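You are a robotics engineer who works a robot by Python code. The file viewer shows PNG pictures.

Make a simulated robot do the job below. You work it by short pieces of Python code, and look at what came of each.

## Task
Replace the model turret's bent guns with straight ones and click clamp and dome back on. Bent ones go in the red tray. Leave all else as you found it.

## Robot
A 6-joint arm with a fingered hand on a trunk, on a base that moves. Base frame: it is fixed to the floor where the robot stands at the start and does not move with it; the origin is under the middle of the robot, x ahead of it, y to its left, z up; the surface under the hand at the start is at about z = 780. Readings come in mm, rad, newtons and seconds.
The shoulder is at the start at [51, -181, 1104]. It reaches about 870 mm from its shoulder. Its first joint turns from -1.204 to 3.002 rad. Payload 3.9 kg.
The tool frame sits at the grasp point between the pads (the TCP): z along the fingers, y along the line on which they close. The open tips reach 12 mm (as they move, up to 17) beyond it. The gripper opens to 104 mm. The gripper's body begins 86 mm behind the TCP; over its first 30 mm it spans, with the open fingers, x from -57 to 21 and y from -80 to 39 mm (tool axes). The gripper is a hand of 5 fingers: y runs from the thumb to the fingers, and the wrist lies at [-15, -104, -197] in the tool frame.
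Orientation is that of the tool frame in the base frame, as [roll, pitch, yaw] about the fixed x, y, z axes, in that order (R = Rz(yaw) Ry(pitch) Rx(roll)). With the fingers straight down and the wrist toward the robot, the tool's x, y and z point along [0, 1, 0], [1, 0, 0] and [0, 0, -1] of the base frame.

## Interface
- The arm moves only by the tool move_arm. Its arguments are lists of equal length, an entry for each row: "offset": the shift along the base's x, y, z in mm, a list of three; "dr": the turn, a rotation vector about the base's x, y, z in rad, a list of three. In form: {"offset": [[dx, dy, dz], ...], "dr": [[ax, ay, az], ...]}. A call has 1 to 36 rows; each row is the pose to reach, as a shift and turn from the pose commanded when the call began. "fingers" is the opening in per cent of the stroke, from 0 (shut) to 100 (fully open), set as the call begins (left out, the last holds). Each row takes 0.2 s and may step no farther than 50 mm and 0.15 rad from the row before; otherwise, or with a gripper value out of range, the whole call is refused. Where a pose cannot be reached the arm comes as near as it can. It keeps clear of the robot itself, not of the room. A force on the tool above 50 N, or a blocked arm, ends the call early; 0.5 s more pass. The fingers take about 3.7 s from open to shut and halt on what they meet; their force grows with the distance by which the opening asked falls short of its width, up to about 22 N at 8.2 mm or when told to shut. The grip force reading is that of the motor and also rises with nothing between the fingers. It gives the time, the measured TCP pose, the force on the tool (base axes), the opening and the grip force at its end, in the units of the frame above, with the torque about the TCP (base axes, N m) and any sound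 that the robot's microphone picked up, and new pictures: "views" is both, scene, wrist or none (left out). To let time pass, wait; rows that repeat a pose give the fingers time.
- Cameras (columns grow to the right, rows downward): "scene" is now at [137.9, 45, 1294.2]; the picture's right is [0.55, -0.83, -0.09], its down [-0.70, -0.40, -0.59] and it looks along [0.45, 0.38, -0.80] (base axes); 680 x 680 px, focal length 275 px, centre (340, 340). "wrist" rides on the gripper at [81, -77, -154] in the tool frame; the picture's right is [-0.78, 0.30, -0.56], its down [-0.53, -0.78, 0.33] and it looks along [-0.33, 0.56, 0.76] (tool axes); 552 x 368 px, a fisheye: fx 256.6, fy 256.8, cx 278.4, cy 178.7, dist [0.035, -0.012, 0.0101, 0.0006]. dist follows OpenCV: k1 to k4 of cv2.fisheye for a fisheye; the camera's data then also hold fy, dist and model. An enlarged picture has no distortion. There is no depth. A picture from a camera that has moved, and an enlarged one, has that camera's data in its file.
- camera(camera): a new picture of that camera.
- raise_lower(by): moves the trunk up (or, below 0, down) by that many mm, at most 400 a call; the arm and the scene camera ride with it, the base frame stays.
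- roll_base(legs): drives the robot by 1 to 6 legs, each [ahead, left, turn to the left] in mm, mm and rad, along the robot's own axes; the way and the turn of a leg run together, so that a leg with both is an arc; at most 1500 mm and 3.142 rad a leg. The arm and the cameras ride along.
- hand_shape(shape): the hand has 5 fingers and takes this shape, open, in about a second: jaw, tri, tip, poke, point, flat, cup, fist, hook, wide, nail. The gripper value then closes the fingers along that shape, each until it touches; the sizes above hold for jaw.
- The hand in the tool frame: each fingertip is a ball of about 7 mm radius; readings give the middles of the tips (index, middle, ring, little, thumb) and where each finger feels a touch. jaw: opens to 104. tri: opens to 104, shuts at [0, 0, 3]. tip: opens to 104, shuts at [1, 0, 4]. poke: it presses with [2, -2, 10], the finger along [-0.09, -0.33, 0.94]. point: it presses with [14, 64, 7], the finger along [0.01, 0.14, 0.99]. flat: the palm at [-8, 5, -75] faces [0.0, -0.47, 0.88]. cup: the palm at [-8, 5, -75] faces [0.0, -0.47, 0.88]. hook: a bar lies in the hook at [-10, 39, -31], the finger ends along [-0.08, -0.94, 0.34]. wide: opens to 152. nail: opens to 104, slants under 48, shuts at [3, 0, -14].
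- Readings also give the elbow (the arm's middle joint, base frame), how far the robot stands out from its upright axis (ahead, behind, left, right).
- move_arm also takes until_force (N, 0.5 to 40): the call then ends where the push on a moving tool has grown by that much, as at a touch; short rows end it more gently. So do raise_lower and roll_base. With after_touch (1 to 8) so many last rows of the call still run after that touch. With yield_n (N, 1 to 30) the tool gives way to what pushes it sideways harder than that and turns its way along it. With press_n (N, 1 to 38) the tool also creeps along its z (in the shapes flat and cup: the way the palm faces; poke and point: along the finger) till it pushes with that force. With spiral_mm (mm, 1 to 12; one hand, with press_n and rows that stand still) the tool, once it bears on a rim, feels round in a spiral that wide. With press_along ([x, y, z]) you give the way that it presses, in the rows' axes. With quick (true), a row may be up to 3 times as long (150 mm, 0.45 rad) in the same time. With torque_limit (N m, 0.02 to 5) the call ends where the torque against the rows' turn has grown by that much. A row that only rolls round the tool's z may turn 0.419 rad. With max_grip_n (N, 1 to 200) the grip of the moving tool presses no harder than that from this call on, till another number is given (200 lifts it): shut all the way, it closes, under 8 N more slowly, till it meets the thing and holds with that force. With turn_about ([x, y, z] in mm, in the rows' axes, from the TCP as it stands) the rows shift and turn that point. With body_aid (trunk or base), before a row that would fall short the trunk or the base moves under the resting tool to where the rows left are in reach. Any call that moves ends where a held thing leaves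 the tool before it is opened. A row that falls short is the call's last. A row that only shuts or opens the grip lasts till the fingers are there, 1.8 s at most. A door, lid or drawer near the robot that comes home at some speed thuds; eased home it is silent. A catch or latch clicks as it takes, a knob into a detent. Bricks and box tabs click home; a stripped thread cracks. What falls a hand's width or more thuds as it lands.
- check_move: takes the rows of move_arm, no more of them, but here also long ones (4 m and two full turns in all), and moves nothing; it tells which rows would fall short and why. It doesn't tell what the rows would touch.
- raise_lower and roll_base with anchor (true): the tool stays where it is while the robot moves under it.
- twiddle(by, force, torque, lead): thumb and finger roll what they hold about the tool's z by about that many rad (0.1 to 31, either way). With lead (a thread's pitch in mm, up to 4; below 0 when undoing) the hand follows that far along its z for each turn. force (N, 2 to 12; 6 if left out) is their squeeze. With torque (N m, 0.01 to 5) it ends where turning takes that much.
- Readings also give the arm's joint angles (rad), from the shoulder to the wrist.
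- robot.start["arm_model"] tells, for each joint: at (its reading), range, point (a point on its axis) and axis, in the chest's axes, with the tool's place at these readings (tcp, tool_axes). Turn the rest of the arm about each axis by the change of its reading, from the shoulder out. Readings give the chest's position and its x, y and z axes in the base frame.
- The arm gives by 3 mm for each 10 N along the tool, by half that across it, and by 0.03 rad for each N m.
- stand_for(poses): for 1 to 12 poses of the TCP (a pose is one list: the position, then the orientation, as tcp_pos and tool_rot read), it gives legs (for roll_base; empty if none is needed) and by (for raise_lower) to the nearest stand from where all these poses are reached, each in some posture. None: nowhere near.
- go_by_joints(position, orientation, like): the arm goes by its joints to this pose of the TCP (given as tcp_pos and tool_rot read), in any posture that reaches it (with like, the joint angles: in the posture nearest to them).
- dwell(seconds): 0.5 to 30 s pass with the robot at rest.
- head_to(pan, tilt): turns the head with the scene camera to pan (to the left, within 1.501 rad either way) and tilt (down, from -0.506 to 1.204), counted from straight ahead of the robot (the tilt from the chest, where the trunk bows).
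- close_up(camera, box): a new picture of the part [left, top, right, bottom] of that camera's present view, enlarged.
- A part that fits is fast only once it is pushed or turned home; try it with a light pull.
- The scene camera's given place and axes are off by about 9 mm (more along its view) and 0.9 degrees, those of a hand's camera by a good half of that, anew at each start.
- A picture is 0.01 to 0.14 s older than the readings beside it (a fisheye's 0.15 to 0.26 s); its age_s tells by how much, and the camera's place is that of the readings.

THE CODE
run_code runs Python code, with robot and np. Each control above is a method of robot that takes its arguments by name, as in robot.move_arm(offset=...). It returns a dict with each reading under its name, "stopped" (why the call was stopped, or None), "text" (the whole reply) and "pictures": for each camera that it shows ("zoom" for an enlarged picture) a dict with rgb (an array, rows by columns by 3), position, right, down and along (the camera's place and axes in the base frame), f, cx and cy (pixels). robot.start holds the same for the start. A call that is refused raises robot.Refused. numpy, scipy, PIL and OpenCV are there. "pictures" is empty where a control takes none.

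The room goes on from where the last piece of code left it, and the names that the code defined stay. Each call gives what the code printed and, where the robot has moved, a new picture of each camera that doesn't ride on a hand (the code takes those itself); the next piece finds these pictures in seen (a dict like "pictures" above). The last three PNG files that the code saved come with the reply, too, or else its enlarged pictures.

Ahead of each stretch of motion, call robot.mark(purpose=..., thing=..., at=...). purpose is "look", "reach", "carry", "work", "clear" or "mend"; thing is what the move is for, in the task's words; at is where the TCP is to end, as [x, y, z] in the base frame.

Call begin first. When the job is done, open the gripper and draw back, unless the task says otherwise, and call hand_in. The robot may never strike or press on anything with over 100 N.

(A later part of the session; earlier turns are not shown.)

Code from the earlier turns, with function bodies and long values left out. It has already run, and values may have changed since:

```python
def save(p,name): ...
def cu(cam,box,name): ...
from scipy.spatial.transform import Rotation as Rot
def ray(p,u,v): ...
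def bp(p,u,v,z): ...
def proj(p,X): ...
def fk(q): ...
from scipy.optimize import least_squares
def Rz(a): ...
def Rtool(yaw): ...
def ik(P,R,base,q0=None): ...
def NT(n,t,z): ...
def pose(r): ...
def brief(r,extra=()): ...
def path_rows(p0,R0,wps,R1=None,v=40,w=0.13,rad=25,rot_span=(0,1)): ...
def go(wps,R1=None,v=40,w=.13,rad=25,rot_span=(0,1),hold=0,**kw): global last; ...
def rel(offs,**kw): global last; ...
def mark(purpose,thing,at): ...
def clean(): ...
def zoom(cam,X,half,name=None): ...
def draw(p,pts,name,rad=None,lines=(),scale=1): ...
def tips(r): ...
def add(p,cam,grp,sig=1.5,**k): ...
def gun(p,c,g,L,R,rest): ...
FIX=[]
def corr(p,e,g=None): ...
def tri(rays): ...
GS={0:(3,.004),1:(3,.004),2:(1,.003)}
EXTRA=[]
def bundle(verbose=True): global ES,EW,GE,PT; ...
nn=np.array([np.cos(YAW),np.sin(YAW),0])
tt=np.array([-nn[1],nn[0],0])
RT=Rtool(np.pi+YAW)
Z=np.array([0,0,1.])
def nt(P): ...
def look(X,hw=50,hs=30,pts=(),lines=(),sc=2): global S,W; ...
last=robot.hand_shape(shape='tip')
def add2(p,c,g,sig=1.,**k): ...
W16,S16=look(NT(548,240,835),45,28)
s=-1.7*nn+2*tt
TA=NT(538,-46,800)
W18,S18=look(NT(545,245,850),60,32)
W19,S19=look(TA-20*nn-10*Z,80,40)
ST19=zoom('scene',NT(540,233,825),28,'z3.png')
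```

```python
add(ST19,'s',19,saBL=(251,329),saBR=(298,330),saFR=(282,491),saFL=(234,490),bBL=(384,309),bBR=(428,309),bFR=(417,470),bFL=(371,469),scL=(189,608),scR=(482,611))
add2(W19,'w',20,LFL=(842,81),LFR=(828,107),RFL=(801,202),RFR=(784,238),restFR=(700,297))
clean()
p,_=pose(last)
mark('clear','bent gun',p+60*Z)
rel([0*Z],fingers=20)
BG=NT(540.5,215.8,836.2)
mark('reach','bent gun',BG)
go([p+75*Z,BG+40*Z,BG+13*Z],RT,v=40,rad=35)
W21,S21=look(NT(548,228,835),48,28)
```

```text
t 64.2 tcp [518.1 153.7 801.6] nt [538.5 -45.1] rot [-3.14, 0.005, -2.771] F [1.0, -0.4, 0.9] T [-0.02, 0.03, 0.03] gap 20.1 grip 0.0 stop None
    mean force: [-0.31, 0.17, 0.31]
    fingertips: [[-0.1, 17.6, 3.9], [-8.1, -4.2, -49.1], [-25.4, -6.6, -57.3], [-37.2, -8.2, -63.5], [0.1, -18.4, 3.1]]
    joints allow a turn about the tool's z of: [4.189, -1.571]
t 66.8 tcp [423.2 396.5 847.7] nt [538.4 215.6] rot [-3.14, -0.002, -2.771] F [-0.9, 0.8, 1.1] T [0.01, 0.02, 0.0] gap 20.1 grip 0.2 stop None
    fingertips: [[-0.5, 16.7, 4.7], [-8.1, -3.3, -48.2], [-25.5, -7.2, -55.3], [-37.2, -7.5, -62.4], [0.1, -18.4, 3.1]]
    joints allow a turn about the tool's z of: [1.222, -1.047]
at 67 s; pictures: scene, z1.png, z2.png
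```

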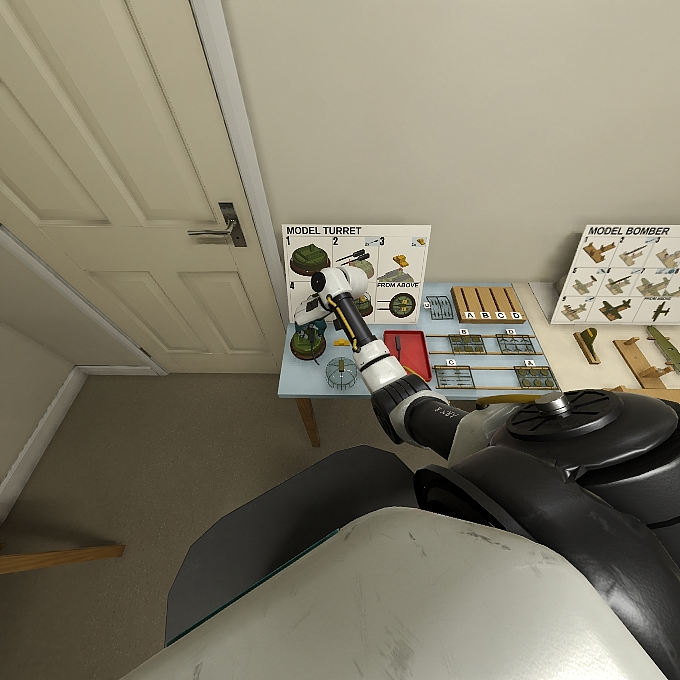

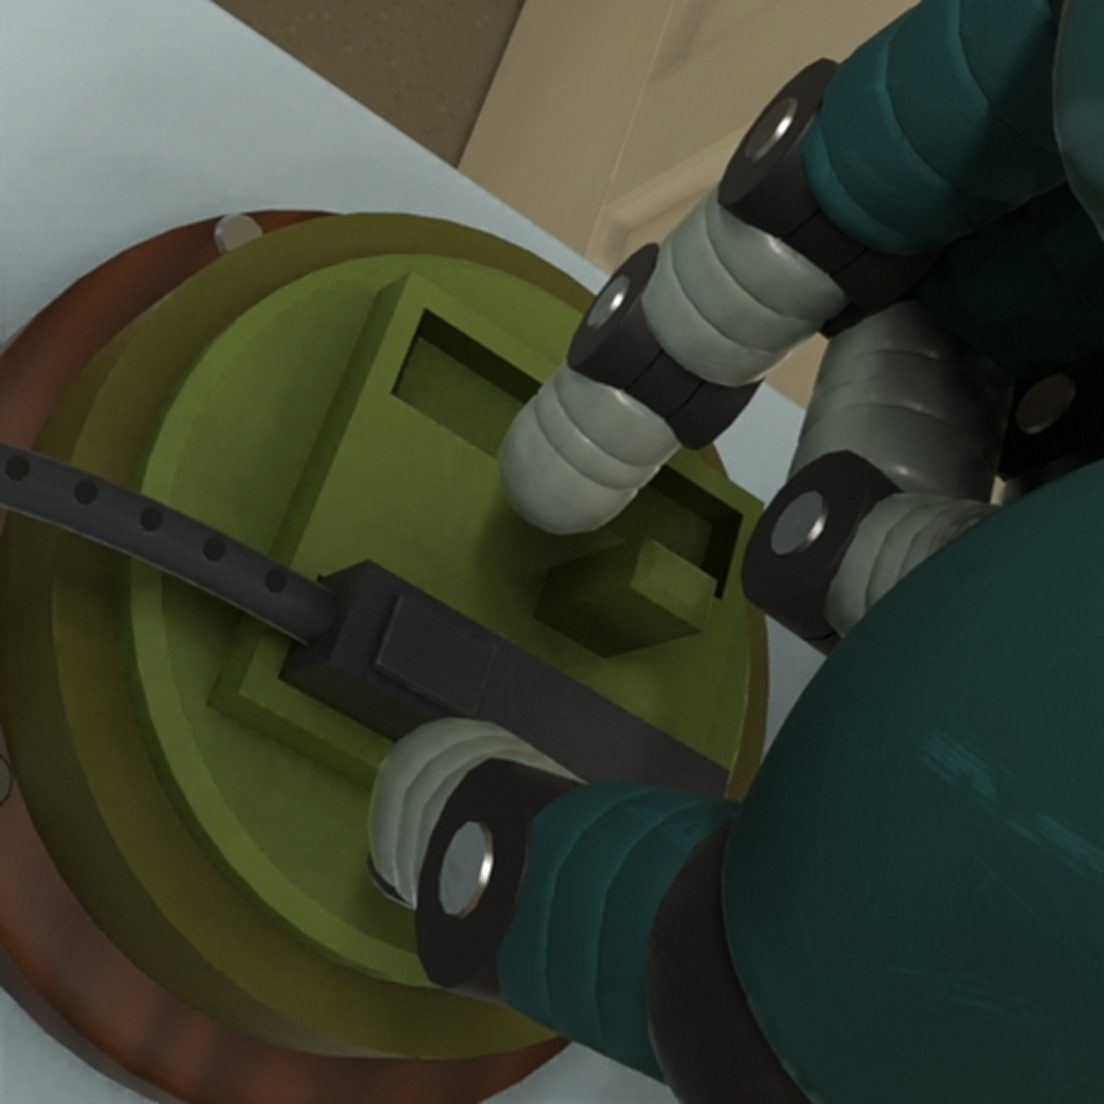

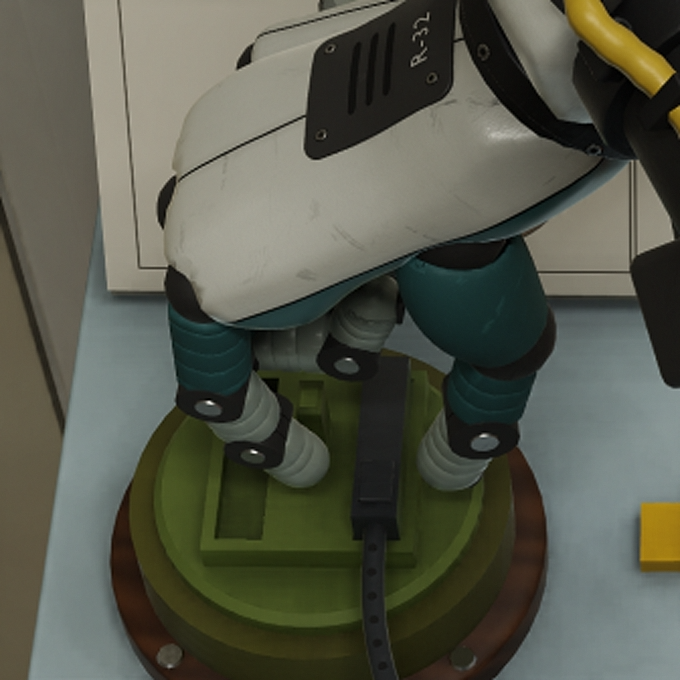

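```python
add2(W21,'w',21,saFL=(426,309),saFR=(392,394),saBL=(743,515),saBR=(722,600),bFL=(369,560),bFR=(327,663),scL=(238,235))
s=1.5*nn
rel([s-z*Z for z in (3,6,9,11,12.5,14,15.5)]+[s-15*Z],until_force=1.5,after_touch=1)
b_pre=last
rel([0*Z],fingers=0,max_grip_n=12)
b_grip=last
W22=zoom('wrist',NT(548,222,832),48,'z3.png'); S22=zoom('scene',NT(548,222,832),28)
TB=NT(538,-86,801)
if last['finger_gap']>3:
    mark('carry','bent gun',TB)
    rel([z*Z for z in (2,5,10,18,28,36)])
W23,S23=look(NT(545,222,850),60,32)
```

```text
t 69.6 tcp [425.6 396.7 837. ] nt [540.7 214.9] rot [3.141, 0.0, -2.771] F [0.5, 0.3, 0.8] T [0.0, 0.02, 0.04] gap 20.0 grip 0.1 stop None
    fingertips: [[-0.5, 16.7, 4.7], [-8.1, -3.3, -48.2], [-25.5, -7.2, -55.3], [-37.2, -7.5, -62.4], [0.1, -18.4, 3.1]]
    joints allow a turn about the tool's z of: [1.222, -0.873]
    a touch in row 7; it went on from row 8
t 71.2 tcp [425.1 396.9 836.7] nt [540.3 215.2] rot [3.141, 0.0, -2.771] F [0.3, 0.3, 0.0] T [0.01, 0.02, -0.02] gap 7.4 grip 11.7 stop None
    mean force: [-0.31, 0.43, 0.13]
    fingertips: [[1.2, 10.0, 3.8], [-8.1, -4.6, -54.2], [-25.0, -7.2, -61.7], [-35.8, -8.3, -67.5], [-0.3, -11.4, 3.0]]
    touch: [[0.5, 4.8, 3.7], -, -, -, [0.6, -5.0, 3.2]]
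    joints allow a turn about the tool's z of: [1.222, -0.873]
t 72.8 tcp [423.3 395.8 874.5] nt [538.2 214.9] rot [3.141, 0.001, -2.774] F [0.2, 0.6, 0.2] T [-0.01, -0.04, -0.03] gap 7.4 grip 11.9 stop None
    fingertips: [[1.2, 10.0, 3.8], [-7.9, -3.3, -58.4], [-25.5, -4.1, -64.2], [-37.5, -4.8, -71.3], [-0.3, -11.4, 3.0]]
    touch: [[0.7, 4.6, 3.9], -, -, -, [0.1, -5.8, 3.0]]
    joints allow a turn about the tool's z of: [1.222, -1.222]
at 73 s; pictures: scene, z3.png, z1.png, z2.png
```

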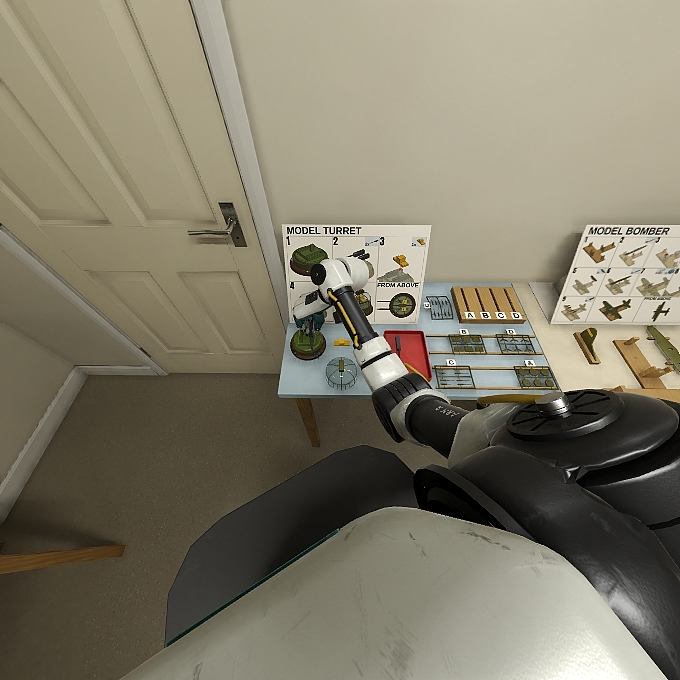

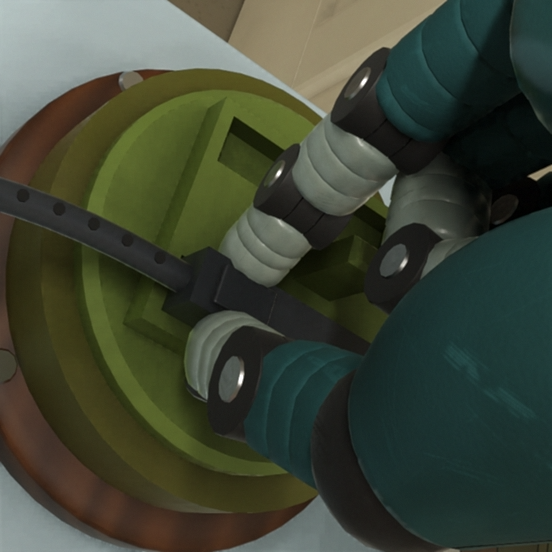

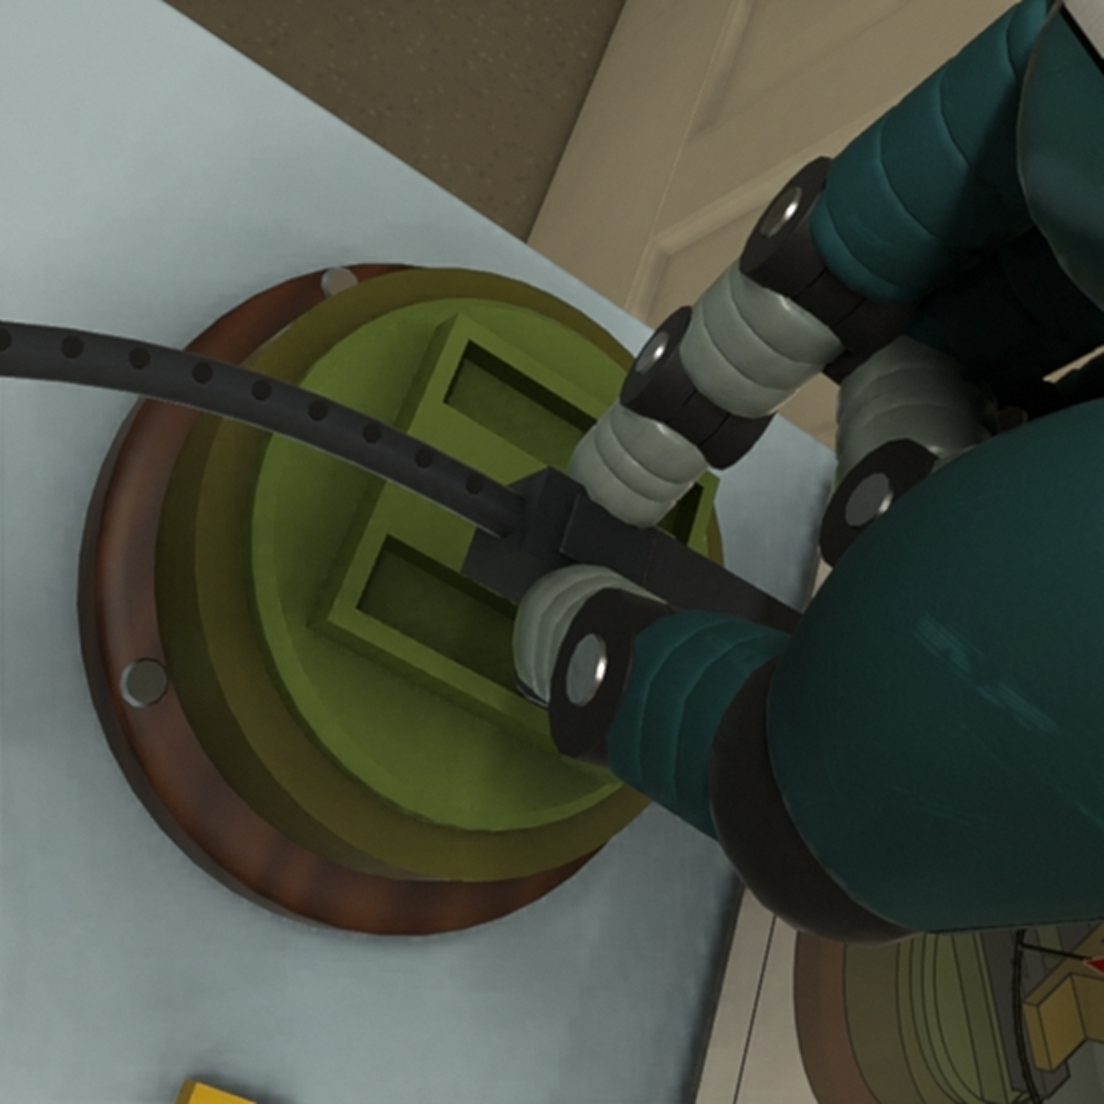

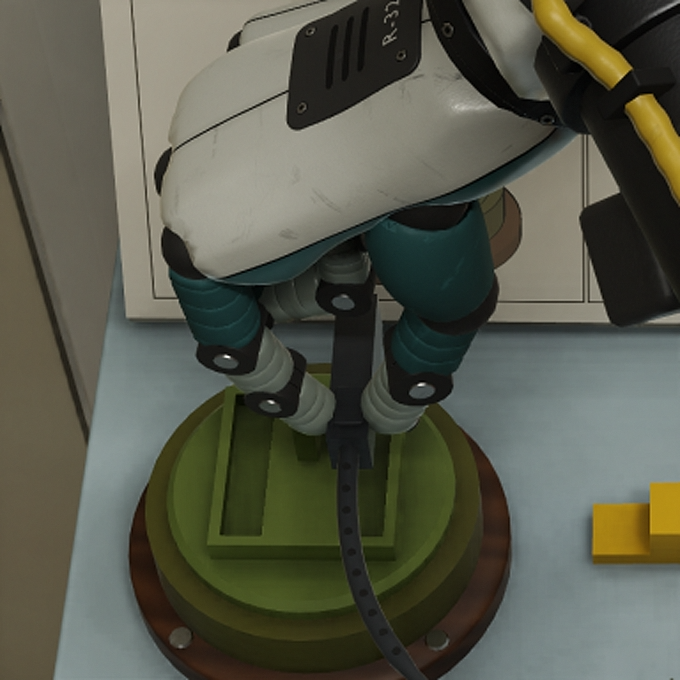

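```python
add2(W23,'w',23,saFL=(469,340),saFR=(443,402),sbFL=(387,534),sbFR=(356,608),scL=(339,282),scR=(144,682),saBL=(704,486))
clean()
mark('carry','bent gun',TB)
go([NT(539,170,882),NT(538,-86,882),TB+8*Z],None,v=36,rad=50)
rel([-z*Z for z in (3,6,8,10,12,14,16)],until_force=1.5)
W24,S24=look(TB-20*nn-10*Z,80,40)
ST24=zoom('scene',NT(545,233,825),22,'z3.png')
```

```text
t 75.5 tcp [534.1 115.1 808.5] nt [539.4 -86.9] rot [3.139, 0.0, -2.772] F [0.9, 0.6, 0.0] T [-0.02, 0.01, -0.01] gap 7.4 grip 12.1 stop None
    fingertips: [[1.0, 9.0, 4.1], [-7.9, -3.3, -58.4], [-25.5, -4.1, -64.2], [-37.5, -4.8, -71.3], [-0.3, -11.4, 3.0]]
    touch: [[0.6, 5.3, 4.6], -, -, -, [0.1, -5.6, 2.9]]
    joints allow a turn about the tool's z of: [4.363, -1.396]
t 76.8 tcp [533.9 116.1 802.4] nt [539.6 -85.9] rot [3.141, 0.0, -2.772] F [0.6, -0.5, 0.2] T [0.01, -0.01, -0.01] gap 7.4 grip 12.5 stop stopped in row 4: the force on the tool changed by as much as was asked; the commanded pose now lies on the row's line, as far along as the tool got
    fingertips: [[1.0, 9.0, 4.1], [-7.9, -3.3, -58.4], [-25.5, -4.1, -64.2], [-37.5, -4.8, -71.3], [-0.3, -11.4, 3.0]]
    touch: [[1.0, 5.4, 4.4], -, -, -, [0.6, -6.0, 2.3]]
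    joints allow a turn about the tool's z of: [4.363, -1.047]
    stopped in row 4: the force on the tool changed by as much as was asked; the commanded pose now lies on the row's line, as far along as the tool got
at 77 s; pictures: scene, z1.png, z2.png, z3.png
```

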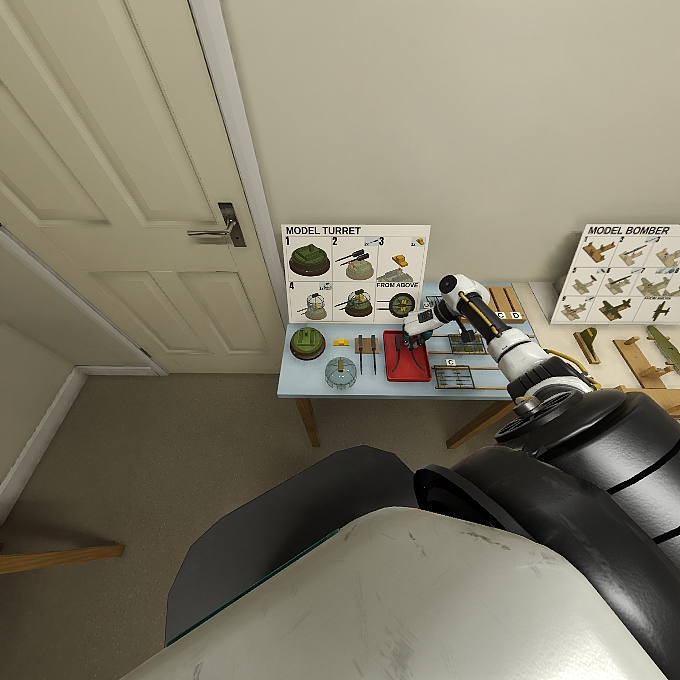

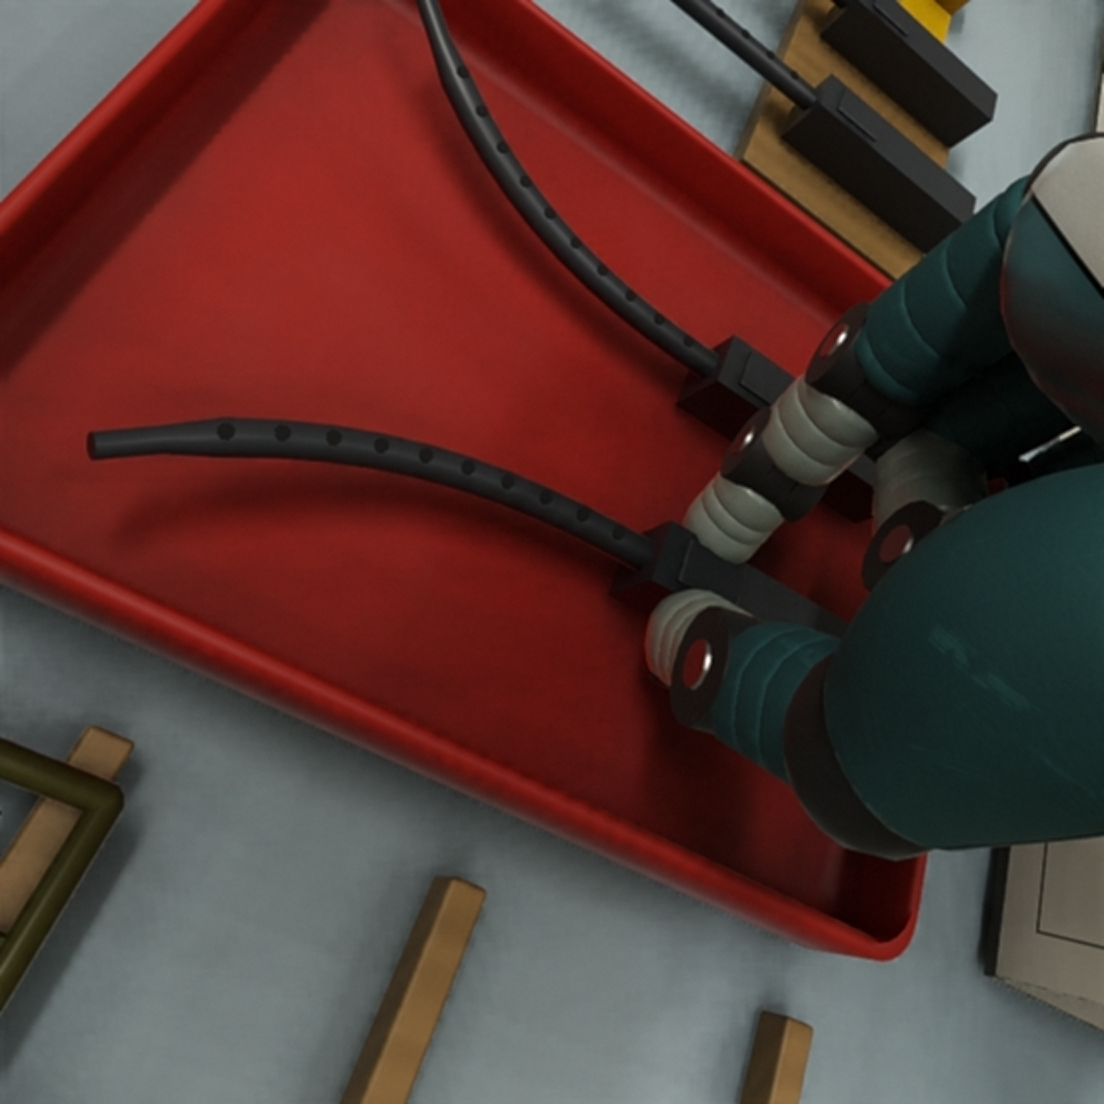

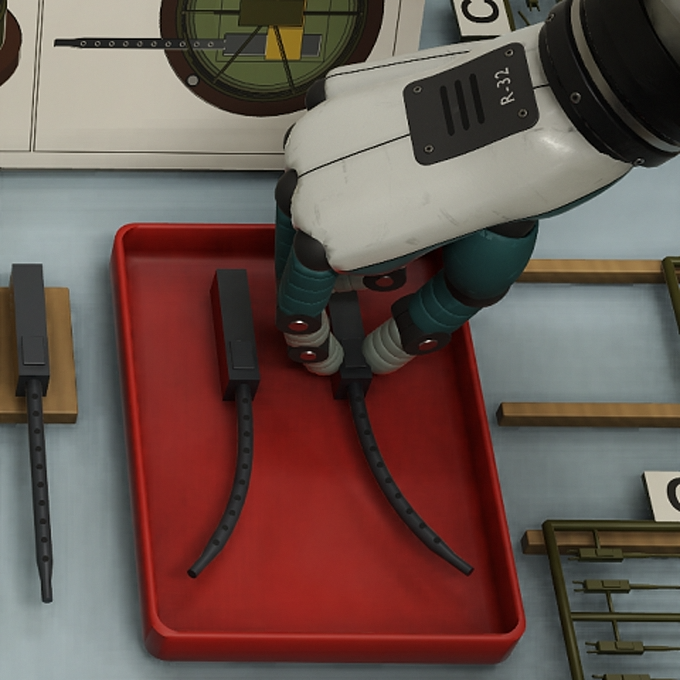

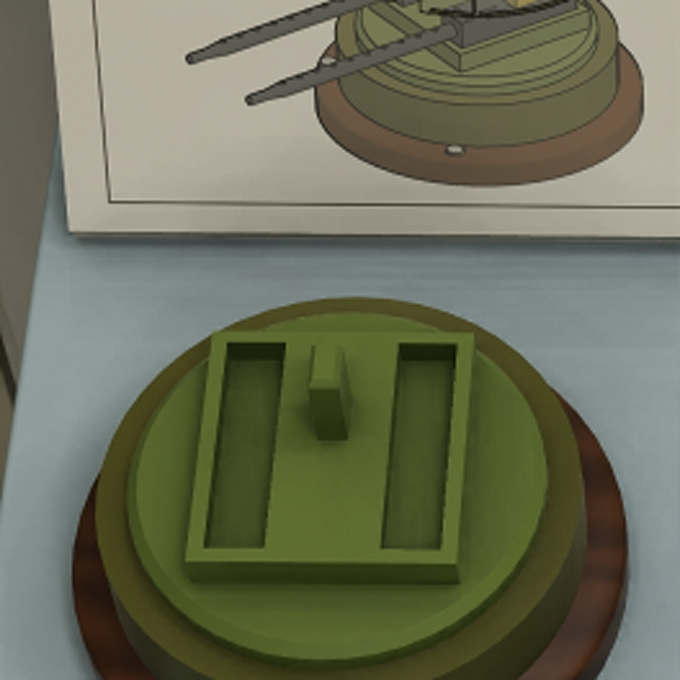

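```python
add(ST24,'s',24,2,saBL=(227,343),saBR=(286,343),saFR=(265,547),saFL=(204,547),sbBL=(398,344),sbBR=(457,345),sbFR=(442,550),sbFL=(381,549),kFL=(186,561),kFR=(458,564))
add2(W24,'w',25,RFL=(832,75),RFR=(817,104),RBL=(976,198),LBL=(998,96),LBR=(991,119))
EXTRA.append(lambda P:[(P[k][2]-P['saFL'][2])/.2 for k in P if k[:2] in('sa','sb','kF') and k!='saFL'])
clean()
p,_=pose(last)
mark('clear','bent gun',p+40*Z)
rel([0*Z],fingers=20)
RG=NT(537.6,28.2,805.3)
mark('reach','straight gun',RG)
go([p+42*Z,RG+40*Z,RG+14*Z],RT,v=30,rad=30)
W26,S26=look(NT(530,40,805),62,32)
```

```text
t 78.2 tcp [533.8 116.1 802.4] nt [539.5 -85.9] rot [3.141, 0.002, -2.772] F [0.5, 0.1, -0.3] T [0.02, -0.01, 0.02] gap 22.3 grip 0.1 stop None
    mean force: [0.11, 0.09, 0.07]
    fingertips: [[0.2, 18.4, 3.7], [-9.2, -4.3, -50.0], [-24.5, -7.2, -55.7], [-35.7, -8.2, -63.3], [0.2, -18.7, 3.0]]
    joints allow a turn about the tool's z of: [4.363, -1.047]
t 80.3 tcp [488.4 223.  818.3] nt [536.1  30.2] rot [3.141, 0.0, -2.772] F [-0.8, -0.4, -0.4] T [0.01, -0.02, 0.0] gap 21.3 grip 0.0 stop None
    fingertips: [[0.1, 17.3, 4.0], [-9.2, -3.9, -48.6], [-25.0, -7.1, -55.7], [-36.7, -8.1, -62.2], [0.2, -18.7, 3.0]]
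    joints allow a turn about the tool's z of: [4.189, -1.745]
at 80 s; pictures: scene, z1.png, z2.png
```

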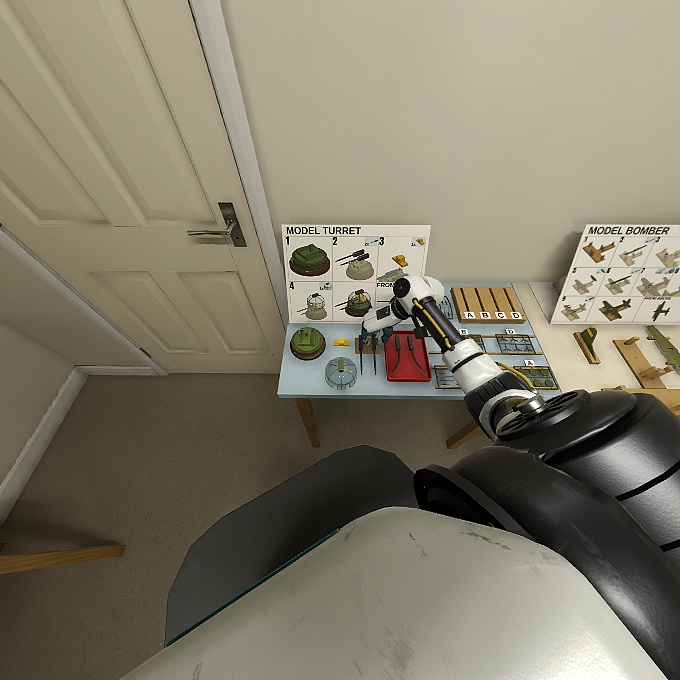

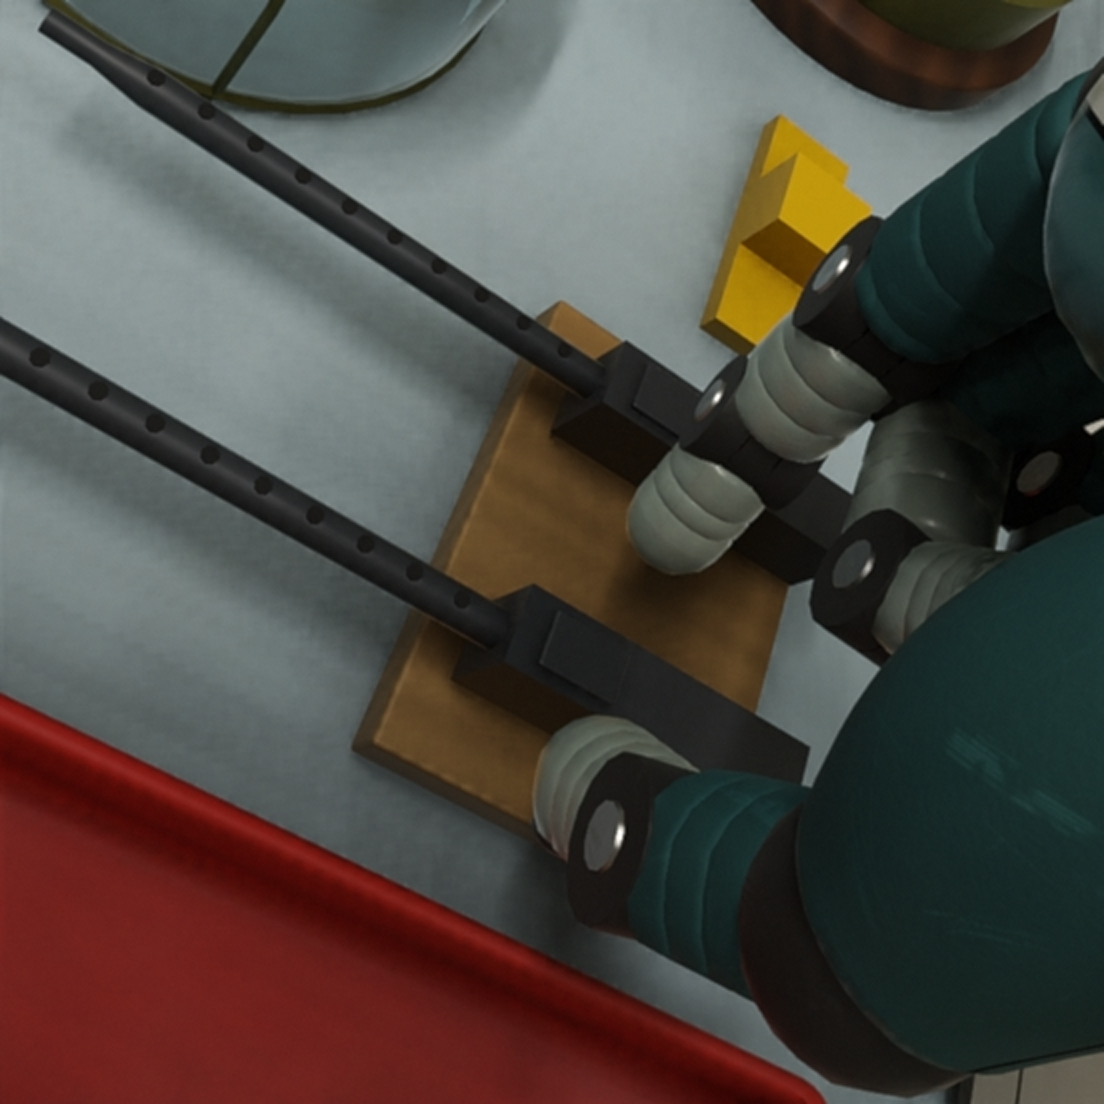

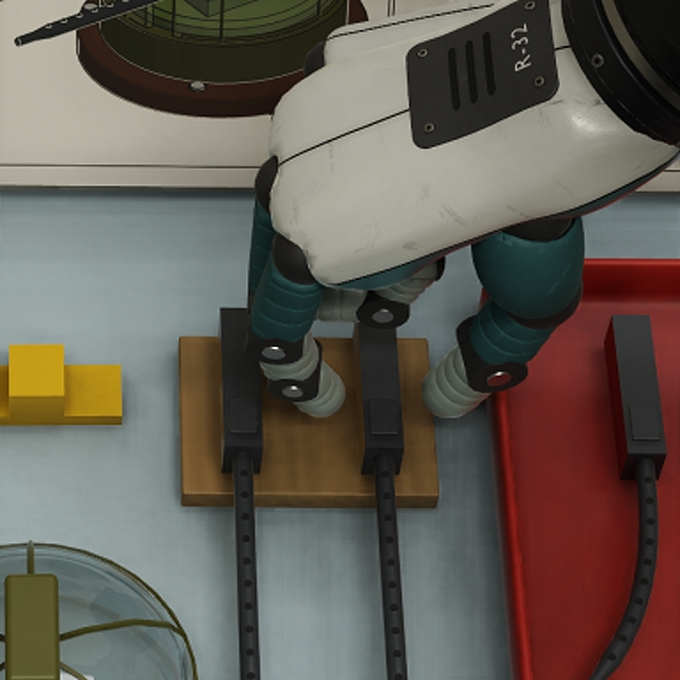

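```python
add2(W26,'w',26,RFL=(534,584),RFR=(503,658),RBL=(810,747),LFL=(626,341),LFR=(603,392),Ltip=(46,22))
FIX.append((W26,'w',None,W26['tips'][0],339,261,2))
for g in range(4,200): GS[g]=(.7,.002)
bundle(False)
for n in PT: print(n,nt(PT[n]))
for g in GE: print(g,nt(GE[g][:3]),GE[g][3:]*1000)
clean()
```

```text
rms 0.5609911871679667 
ES [-0.972 -9.437 15.846  0.02   0.003  0.004 -0.002] [1.602 1.624 2.799 0.002 0.002 0.002 0.003] 
EW [-2.431 -1.617 16.63  -0.     0.002  0.007 -0.   ] [0.603 0.558 1.273 0.003 0.003 0.002 0.005]
LBL [572.399  73.454 806.494]
LBR [572.625  62.573 806.522]
LFL [524.56   73.53  806.391]
LFR [524.312  62.915 806.603]
Ltip [438.948  68.384 800.569]
RBL [572.323  33.37  806.494]
RBR [572.66   22.5   806.518]
RFL [524.593  33.611 806.464]
RFR [524.373  22.819 806.513]
Rtip [438.778  28.327 801.168]
aBL [575.847 254.564 835.55 ]
aFL [527.857 254.534 835.576]
aFR [527.72  243.446 835.592]
bBL [575.586 220.665 835.564]
bBR [575.602 209.565 835.574]
bFL [527.77  220.773 835.623]
bFR [527.64  209.63  835.566]
cBL [566.73  240.281 851.905]
cBR [566.736 224.184 851.904]
cFL [548.933 240.261 851.908]
cFR [548.767 224.106 851.936]
hd [549.258 232.053 876.931]
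kFL [524.056 258.074 825.741]
kFR [524.069 205.923 825.703]
restBL [573.402  84.832 789.903]
restBR [573.729  11.121 789.905]
restFL [518.906  84.865 789.883]
restFR [518.979  11.349 789.917]
saBL [576.169 255.064 825.701]
saBR [576.074 243.364 825.729]
saFL [527.633 254.996 825.724]
saFR [527.583 243.451 825.745]
sbFL [527.444 220.959 825.719]
sbFR [527.386 209.355 825.723]
scL [512.714 268.85  794.408]
scR [512.613 195.531 794.407]
tipL [449.978 275.607 835.922]
tipR [449.104 189.55  836.441]
wBL [566.954 257.525 840.502]
wBR [566.802 207.15  840.504]
wFL [549.144 257.553 840.484]
wFR [548.652 206.843 840.522]
0 [-0.301 -1.05   0.208] [0.081 0.006 0.896]
1 [ 0.089 -0.454  0.183] [ 0.024 -0.118  1.373]
2 [-0.181  0.412 -0.582] [0.036 0.403 0.967]
3 [-0.023 -0.046 -0.008] [-0.408  0.079  0.047]
4 [-0.192 -0.573  0.136] [-0.435 -0.19  -1.117]
5 [-0.376  0.46  -0.339] [ 0.32   0.274 -0.085]
6 [-0.097 -0.275 -0.02 ] [-0.12   0.014 -0.11 ]
7 [-0.248  0.912  0.231] [ 0.225  0.32  -0.708]
8 [1.091 0.632 0.312] [ 0.243 -0.246  0.176]
9 [-0.485 -0.746  0.381] [-0.118  0.024  0.315]
10 [-0.023  0.045  0.018] [-0.029  0.003 -0.162]
11 [0.848 0.144 0.044] [ 0.204 -0.216  0.777]
12 [0.027 0.002 0.028] [ 0.036 -0.039 -0.178]
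14 [-0.472 -1.09  -2.652] [-0.359  0.04  -0.548]
15 [-0.015  0.065 -0.015] [ 0.064  0.083 -0.474]
16 [ 0.183 -0.312 -0.046] [-0.108 -0.041  0.252]
18 [-0.428 -0.884 -0.348] [-0.146  0.041 -0.675]
19 [ 0.054 -0.014  0.02 ] [-0.1   -0.089 -0.176]
20 [-0.54   0.003 -0.209] [-0.121  0.103  0.727]
21 [0.922 1.862 3.261] [ 0.358 -0.083  0.879]
23 [ 0.285 -0.211 -1.645] [-0.169 -0.084 -0.789]
24 [ 0.006 -0.05   0.047] [-0.026 -0.124  0.007]
25 [ 0.54  -0.184  0.055] [ 0.025 -0.123 -0.656]
26 [-0.295 -0.114 -0.126] [-0.114  0.091  0.534]
at 80 s; pictures: none, as the robot has not moved
```

```python
s=1.3*nn-1.4*tt
mark('reach','straight gun',NT(537,28.8,806.3))
rel([s*.6-2*Z,s-5.5*Z,s-9*Z,s-11.2*Z,s-12*Z],fingers=17)
rel([0*Z],fingers=0,max_grip_n=12)
r_grip=last
W27,S27=look(NT(505,30,803),72,34)
```

```text
t 81.6 tcp [493.7 220.  807.3] nt [539.9  25.5] rot [3.141, 0.0, -2.772] F [0.5, -1.3, 1.2] T [0.01, 0.0, 0.01] gap 17.8 grip 0.0 stop None
    fingertips: [[0.7, 16.0, 3.8], [-8.4, -4.0, -46.9], [-25.0, -7.1, -55.7], [-36.7, -8.1, -62.2], [0.0, -17.1, 3.2]]
    joints allow a turn about the tool's z of: [4.189, -1.571]
t 83.0 tcp [493.9 220.1 807.5] nt [540.1  25.5] rot [3.141, 0.0, -2.772] F [0.1, -0.4, 0.5] T [0.02, -0.03, 0.0] gap 8.7 grip 12.2 stop None
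    mean force: [-0.15, 0.03, 0.14]
    fingertips: [[3.0, 9.0, 3.7], [-9.2, -3.8, -53.4], [-25.5, -7.6, -62.3], [-36.2, -7.2, -66.0], [0.6, -11.3, 2.9]]
    touch: [[3.3, 5.2, 4.9], -, -, -, [1.2, -5.8, 1.4]]
    joints allow a turn about the tool's z of: [4.189, -1.571]
at 83 s; pictures: scene, z1.png, z2.png
```

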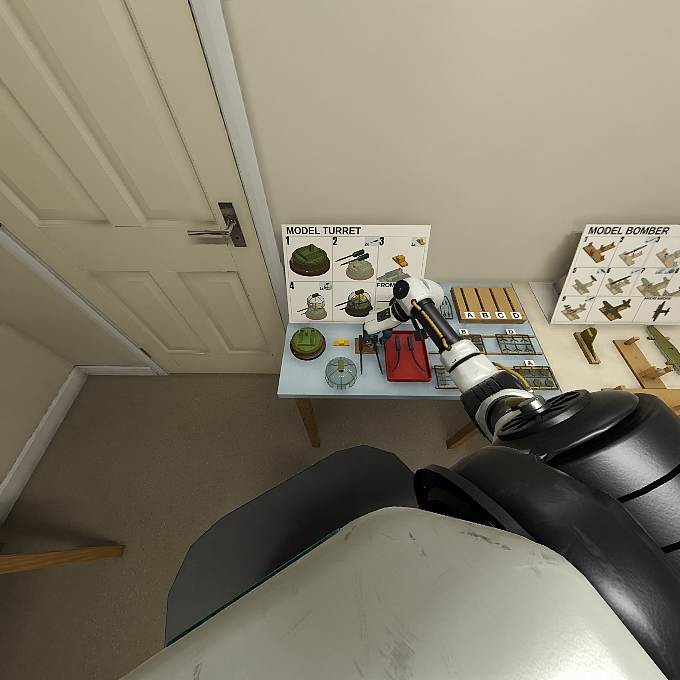

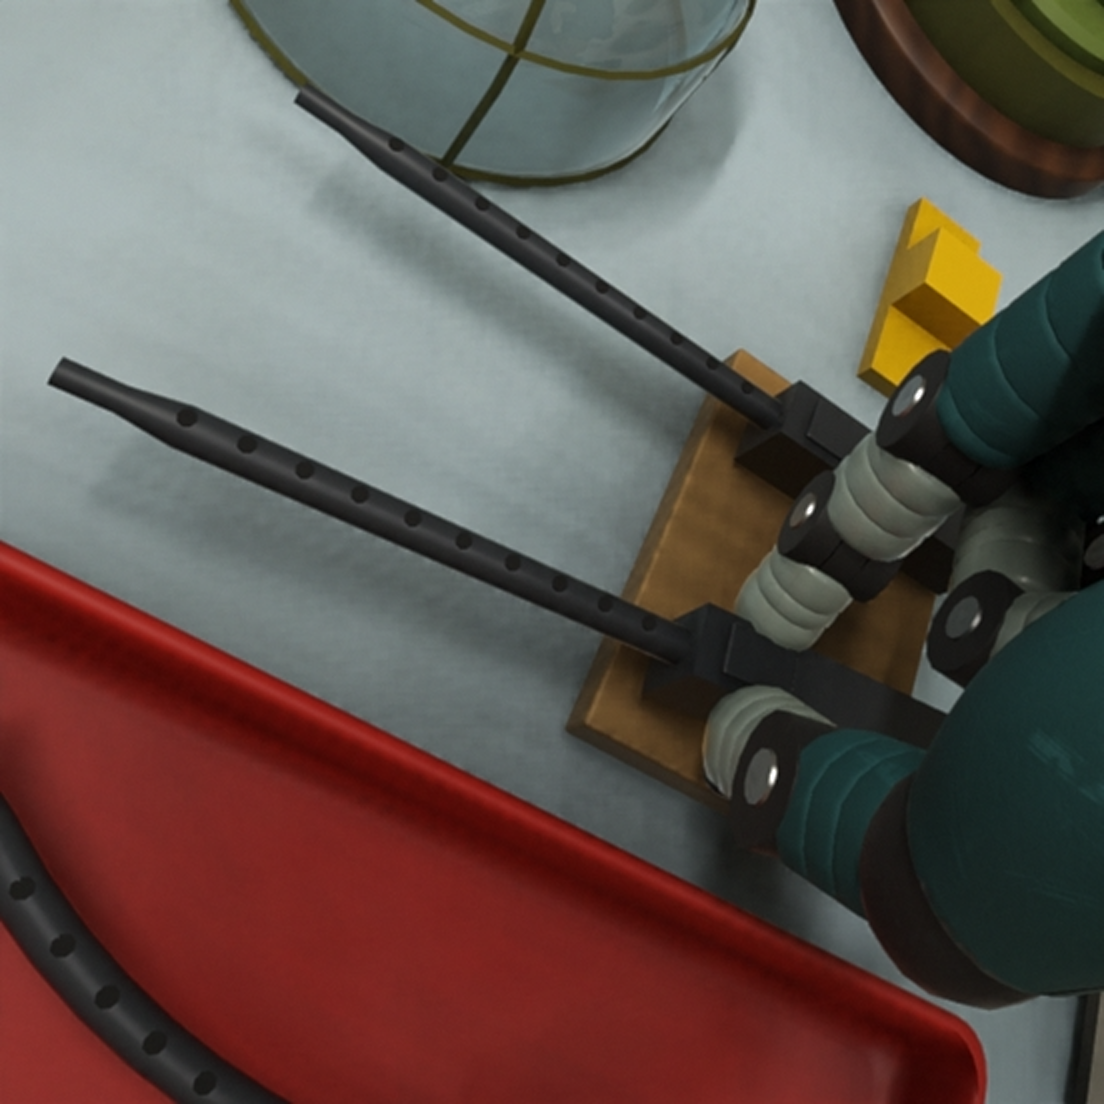

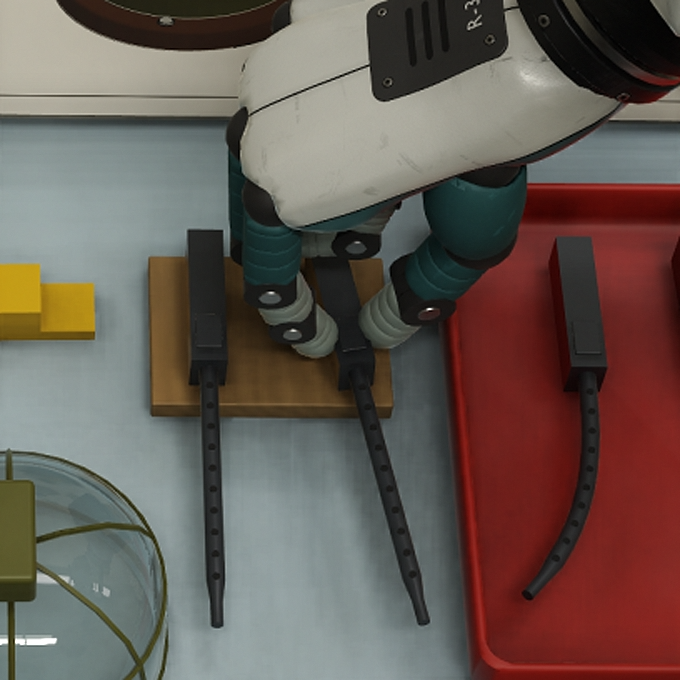

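```python
MN=np.array([nn,tt,Z]).T
def half(d): return {n:((u+.5)/2-.5,(v+.5)/2-.5) for n,(u,v) in d.items()}
def refit(p,E,obs,sig=1.,st=2.,sr=.002):
    def f(g): 
        c=corr(p,E,g)
        return np.r_[np.ravel([(proj(c,PT[n])-uv)/sig for n,uv in obs.items()]),g[:3]/st,g[3:]/sr]
    s=least_squares(f,np.zeros(6),x_scale=[1,1,1,.003,.003,.003]); 
    print('cam shift',nt(s.x[:3]),s.x[3:]*1000,'res',np.abs(s.fun[:-6]).max() if obs else 0)
    return corr(p,E,s.x),s.x
GUN=dict(FL=(0,5.5,0),FR=(0,-5.5,0),BL=(48,5.5,0),BR=(48,-5.5,0),tip=(-85.6,0,-5.6),fr=(0,-5.5,-16.3),fl=(0,5.5,-16.3),br=(48,-5.5,-16.3),bl=(48,5.5,-16.3))
def fitobj(model,views,X0):
    def T(x,m): return x[:3]+MN@Rot.from_rotvec(x[3:]).apply(m)
    def f(x): return np.r_[np.concatenate([np.ravel([(proj(c,T(x,model[n]))-uv)/sg for n,uv in obs.items()]) for c,obs,sg in views]),x[3:]/.3]
    s=least_squares(f,np.r_[X0,0,0,0],x_scale=[1,1,1,.02,.02,.02]); sd=np.sqrt(np.diag(np.linalg.inv(s.jac.T@s.jac)))
    print('obj',nt(s.x[:3]),'rot(n,t,z)',s.x[3:],'sd',sd,'\n res',s.fun[:-3])
    return s.x[:3],MN@Rot.from_rotvec(s.x[3:]).as_matrix()
cw,gw=refit(W27,EW,half(dict(LFL=(801,381),LFR=(783,425),Ltip=(300,94),restFR=(583,719),restFL=(741,349))))
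cs,gs=refit(S27,ES,dict(LBL=(188,230),LBR=(223,230),LFL=(191,360),LFR=(227,360),Ltip=(217,624),restBL=(149,257),restFL=(151,404),restFR=(393,406)),st=1)
O,RO=fitobj(GUN,[(cw,half(dict(FL=(709,603),FR=(693,673),tip=(56,371),fr=(642,698))),1),(cs,dict(tip=(424,622),FL=(339,367),FR=(375,362),BL=(316,240)[:2]) if 0 else dict(tip=(424,622),FL=(339,367),FR=(375,362)),1.2)],NT(524,26,806))
```

```text
cam shift [ 0.961 -0.734 -0.686] [-0.347 -0.338  1.209] res 1.7078051713809828
cam shift [-0.359 -0.172  0.119] [-0.604 -0.166  0.831] res 1.033472705519074
obj [523.466  23.922 807.974] rot(n,t,z) [-0.072  0.047  0.137] sd [0.141 0.177 0.344 0.021 0.007 0.003] 
 res [-0.236 -1.055  0.905 -0.032 -3.334  2.325 -4.375 -0.434 -5.78  -3.567
 -0.075 -2.235  0.006 -2.501]
at 83 s; pictures: none, as the robot has not moved
```

```python
def gam(im,g=.55): return (255*(im/255.)**g).astype(np.uint8)
def look(X,hw=50,hs=30,pts=(),lines=(),sc=2,g=.6):
    global W,S
    W=zoom('wrist',X,hw); S=zoom('scene',X,hs)
    W['tips']=S['tips']=tips(last)
    for p,E,n,k in ((W,EW,'z1.png',sc),(S,ES,'z2.png',1.5)):
        c=corr(p,E); c['rgb']=gam(p['rgb'],g); draw(c,pts,n,lines=lines,scale=k)
    return W,S
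def s15(d): return {n:((u+.5)/1.5-.5,(v+.5)/1.5-.5) for n,(u,v) in d.items()}
p,R=pose(last); ptrue=p+gw[:3]
dR=Rz(-.137)
goal=NT(527.7,215.2,850)
tgt=goal+dR@(ptrue-O)-gw[:3]
print(nt(tgt))
mark('carry','straight gun',tgt-14*Z)
go([p+76*Z,np.r_[tgt[:2],883],tgt],dR@R,v=30,rad=30,rot_span=(.15,.8),hold=2)
W28,S28=look(NT(500,220,843),76,32)
```

```text
[544.308 214.387 849.526]
t 85.9 tcp [427.7 397.3 849.8] nt [542.9 214.7] rot [-3.135, 0.0, -2.903] F [0.1, 1.0, -0.2] T [0.0, 0.0, -0.01] gap 7.7 grip 11.6 stop None
    mean force: [0.54, 0.16, -0.45]
    fingertips: [[0.5, 9.4, 3.9], [-8.6, -1.9, -59.1], [-24.8, -4.6, -64.7], [-37.0, -5.3, -69.9], [0.2, -11.9, 3.4]]
    touch: [[1.8, 5.9, 3.3], -, -, -, [0.6, -6.5, 3.6]]
    joints allow a turn about the tool's z of: [1.222, -1.047]
at 86 s; pictures: scene, z1.png, z2.png
```

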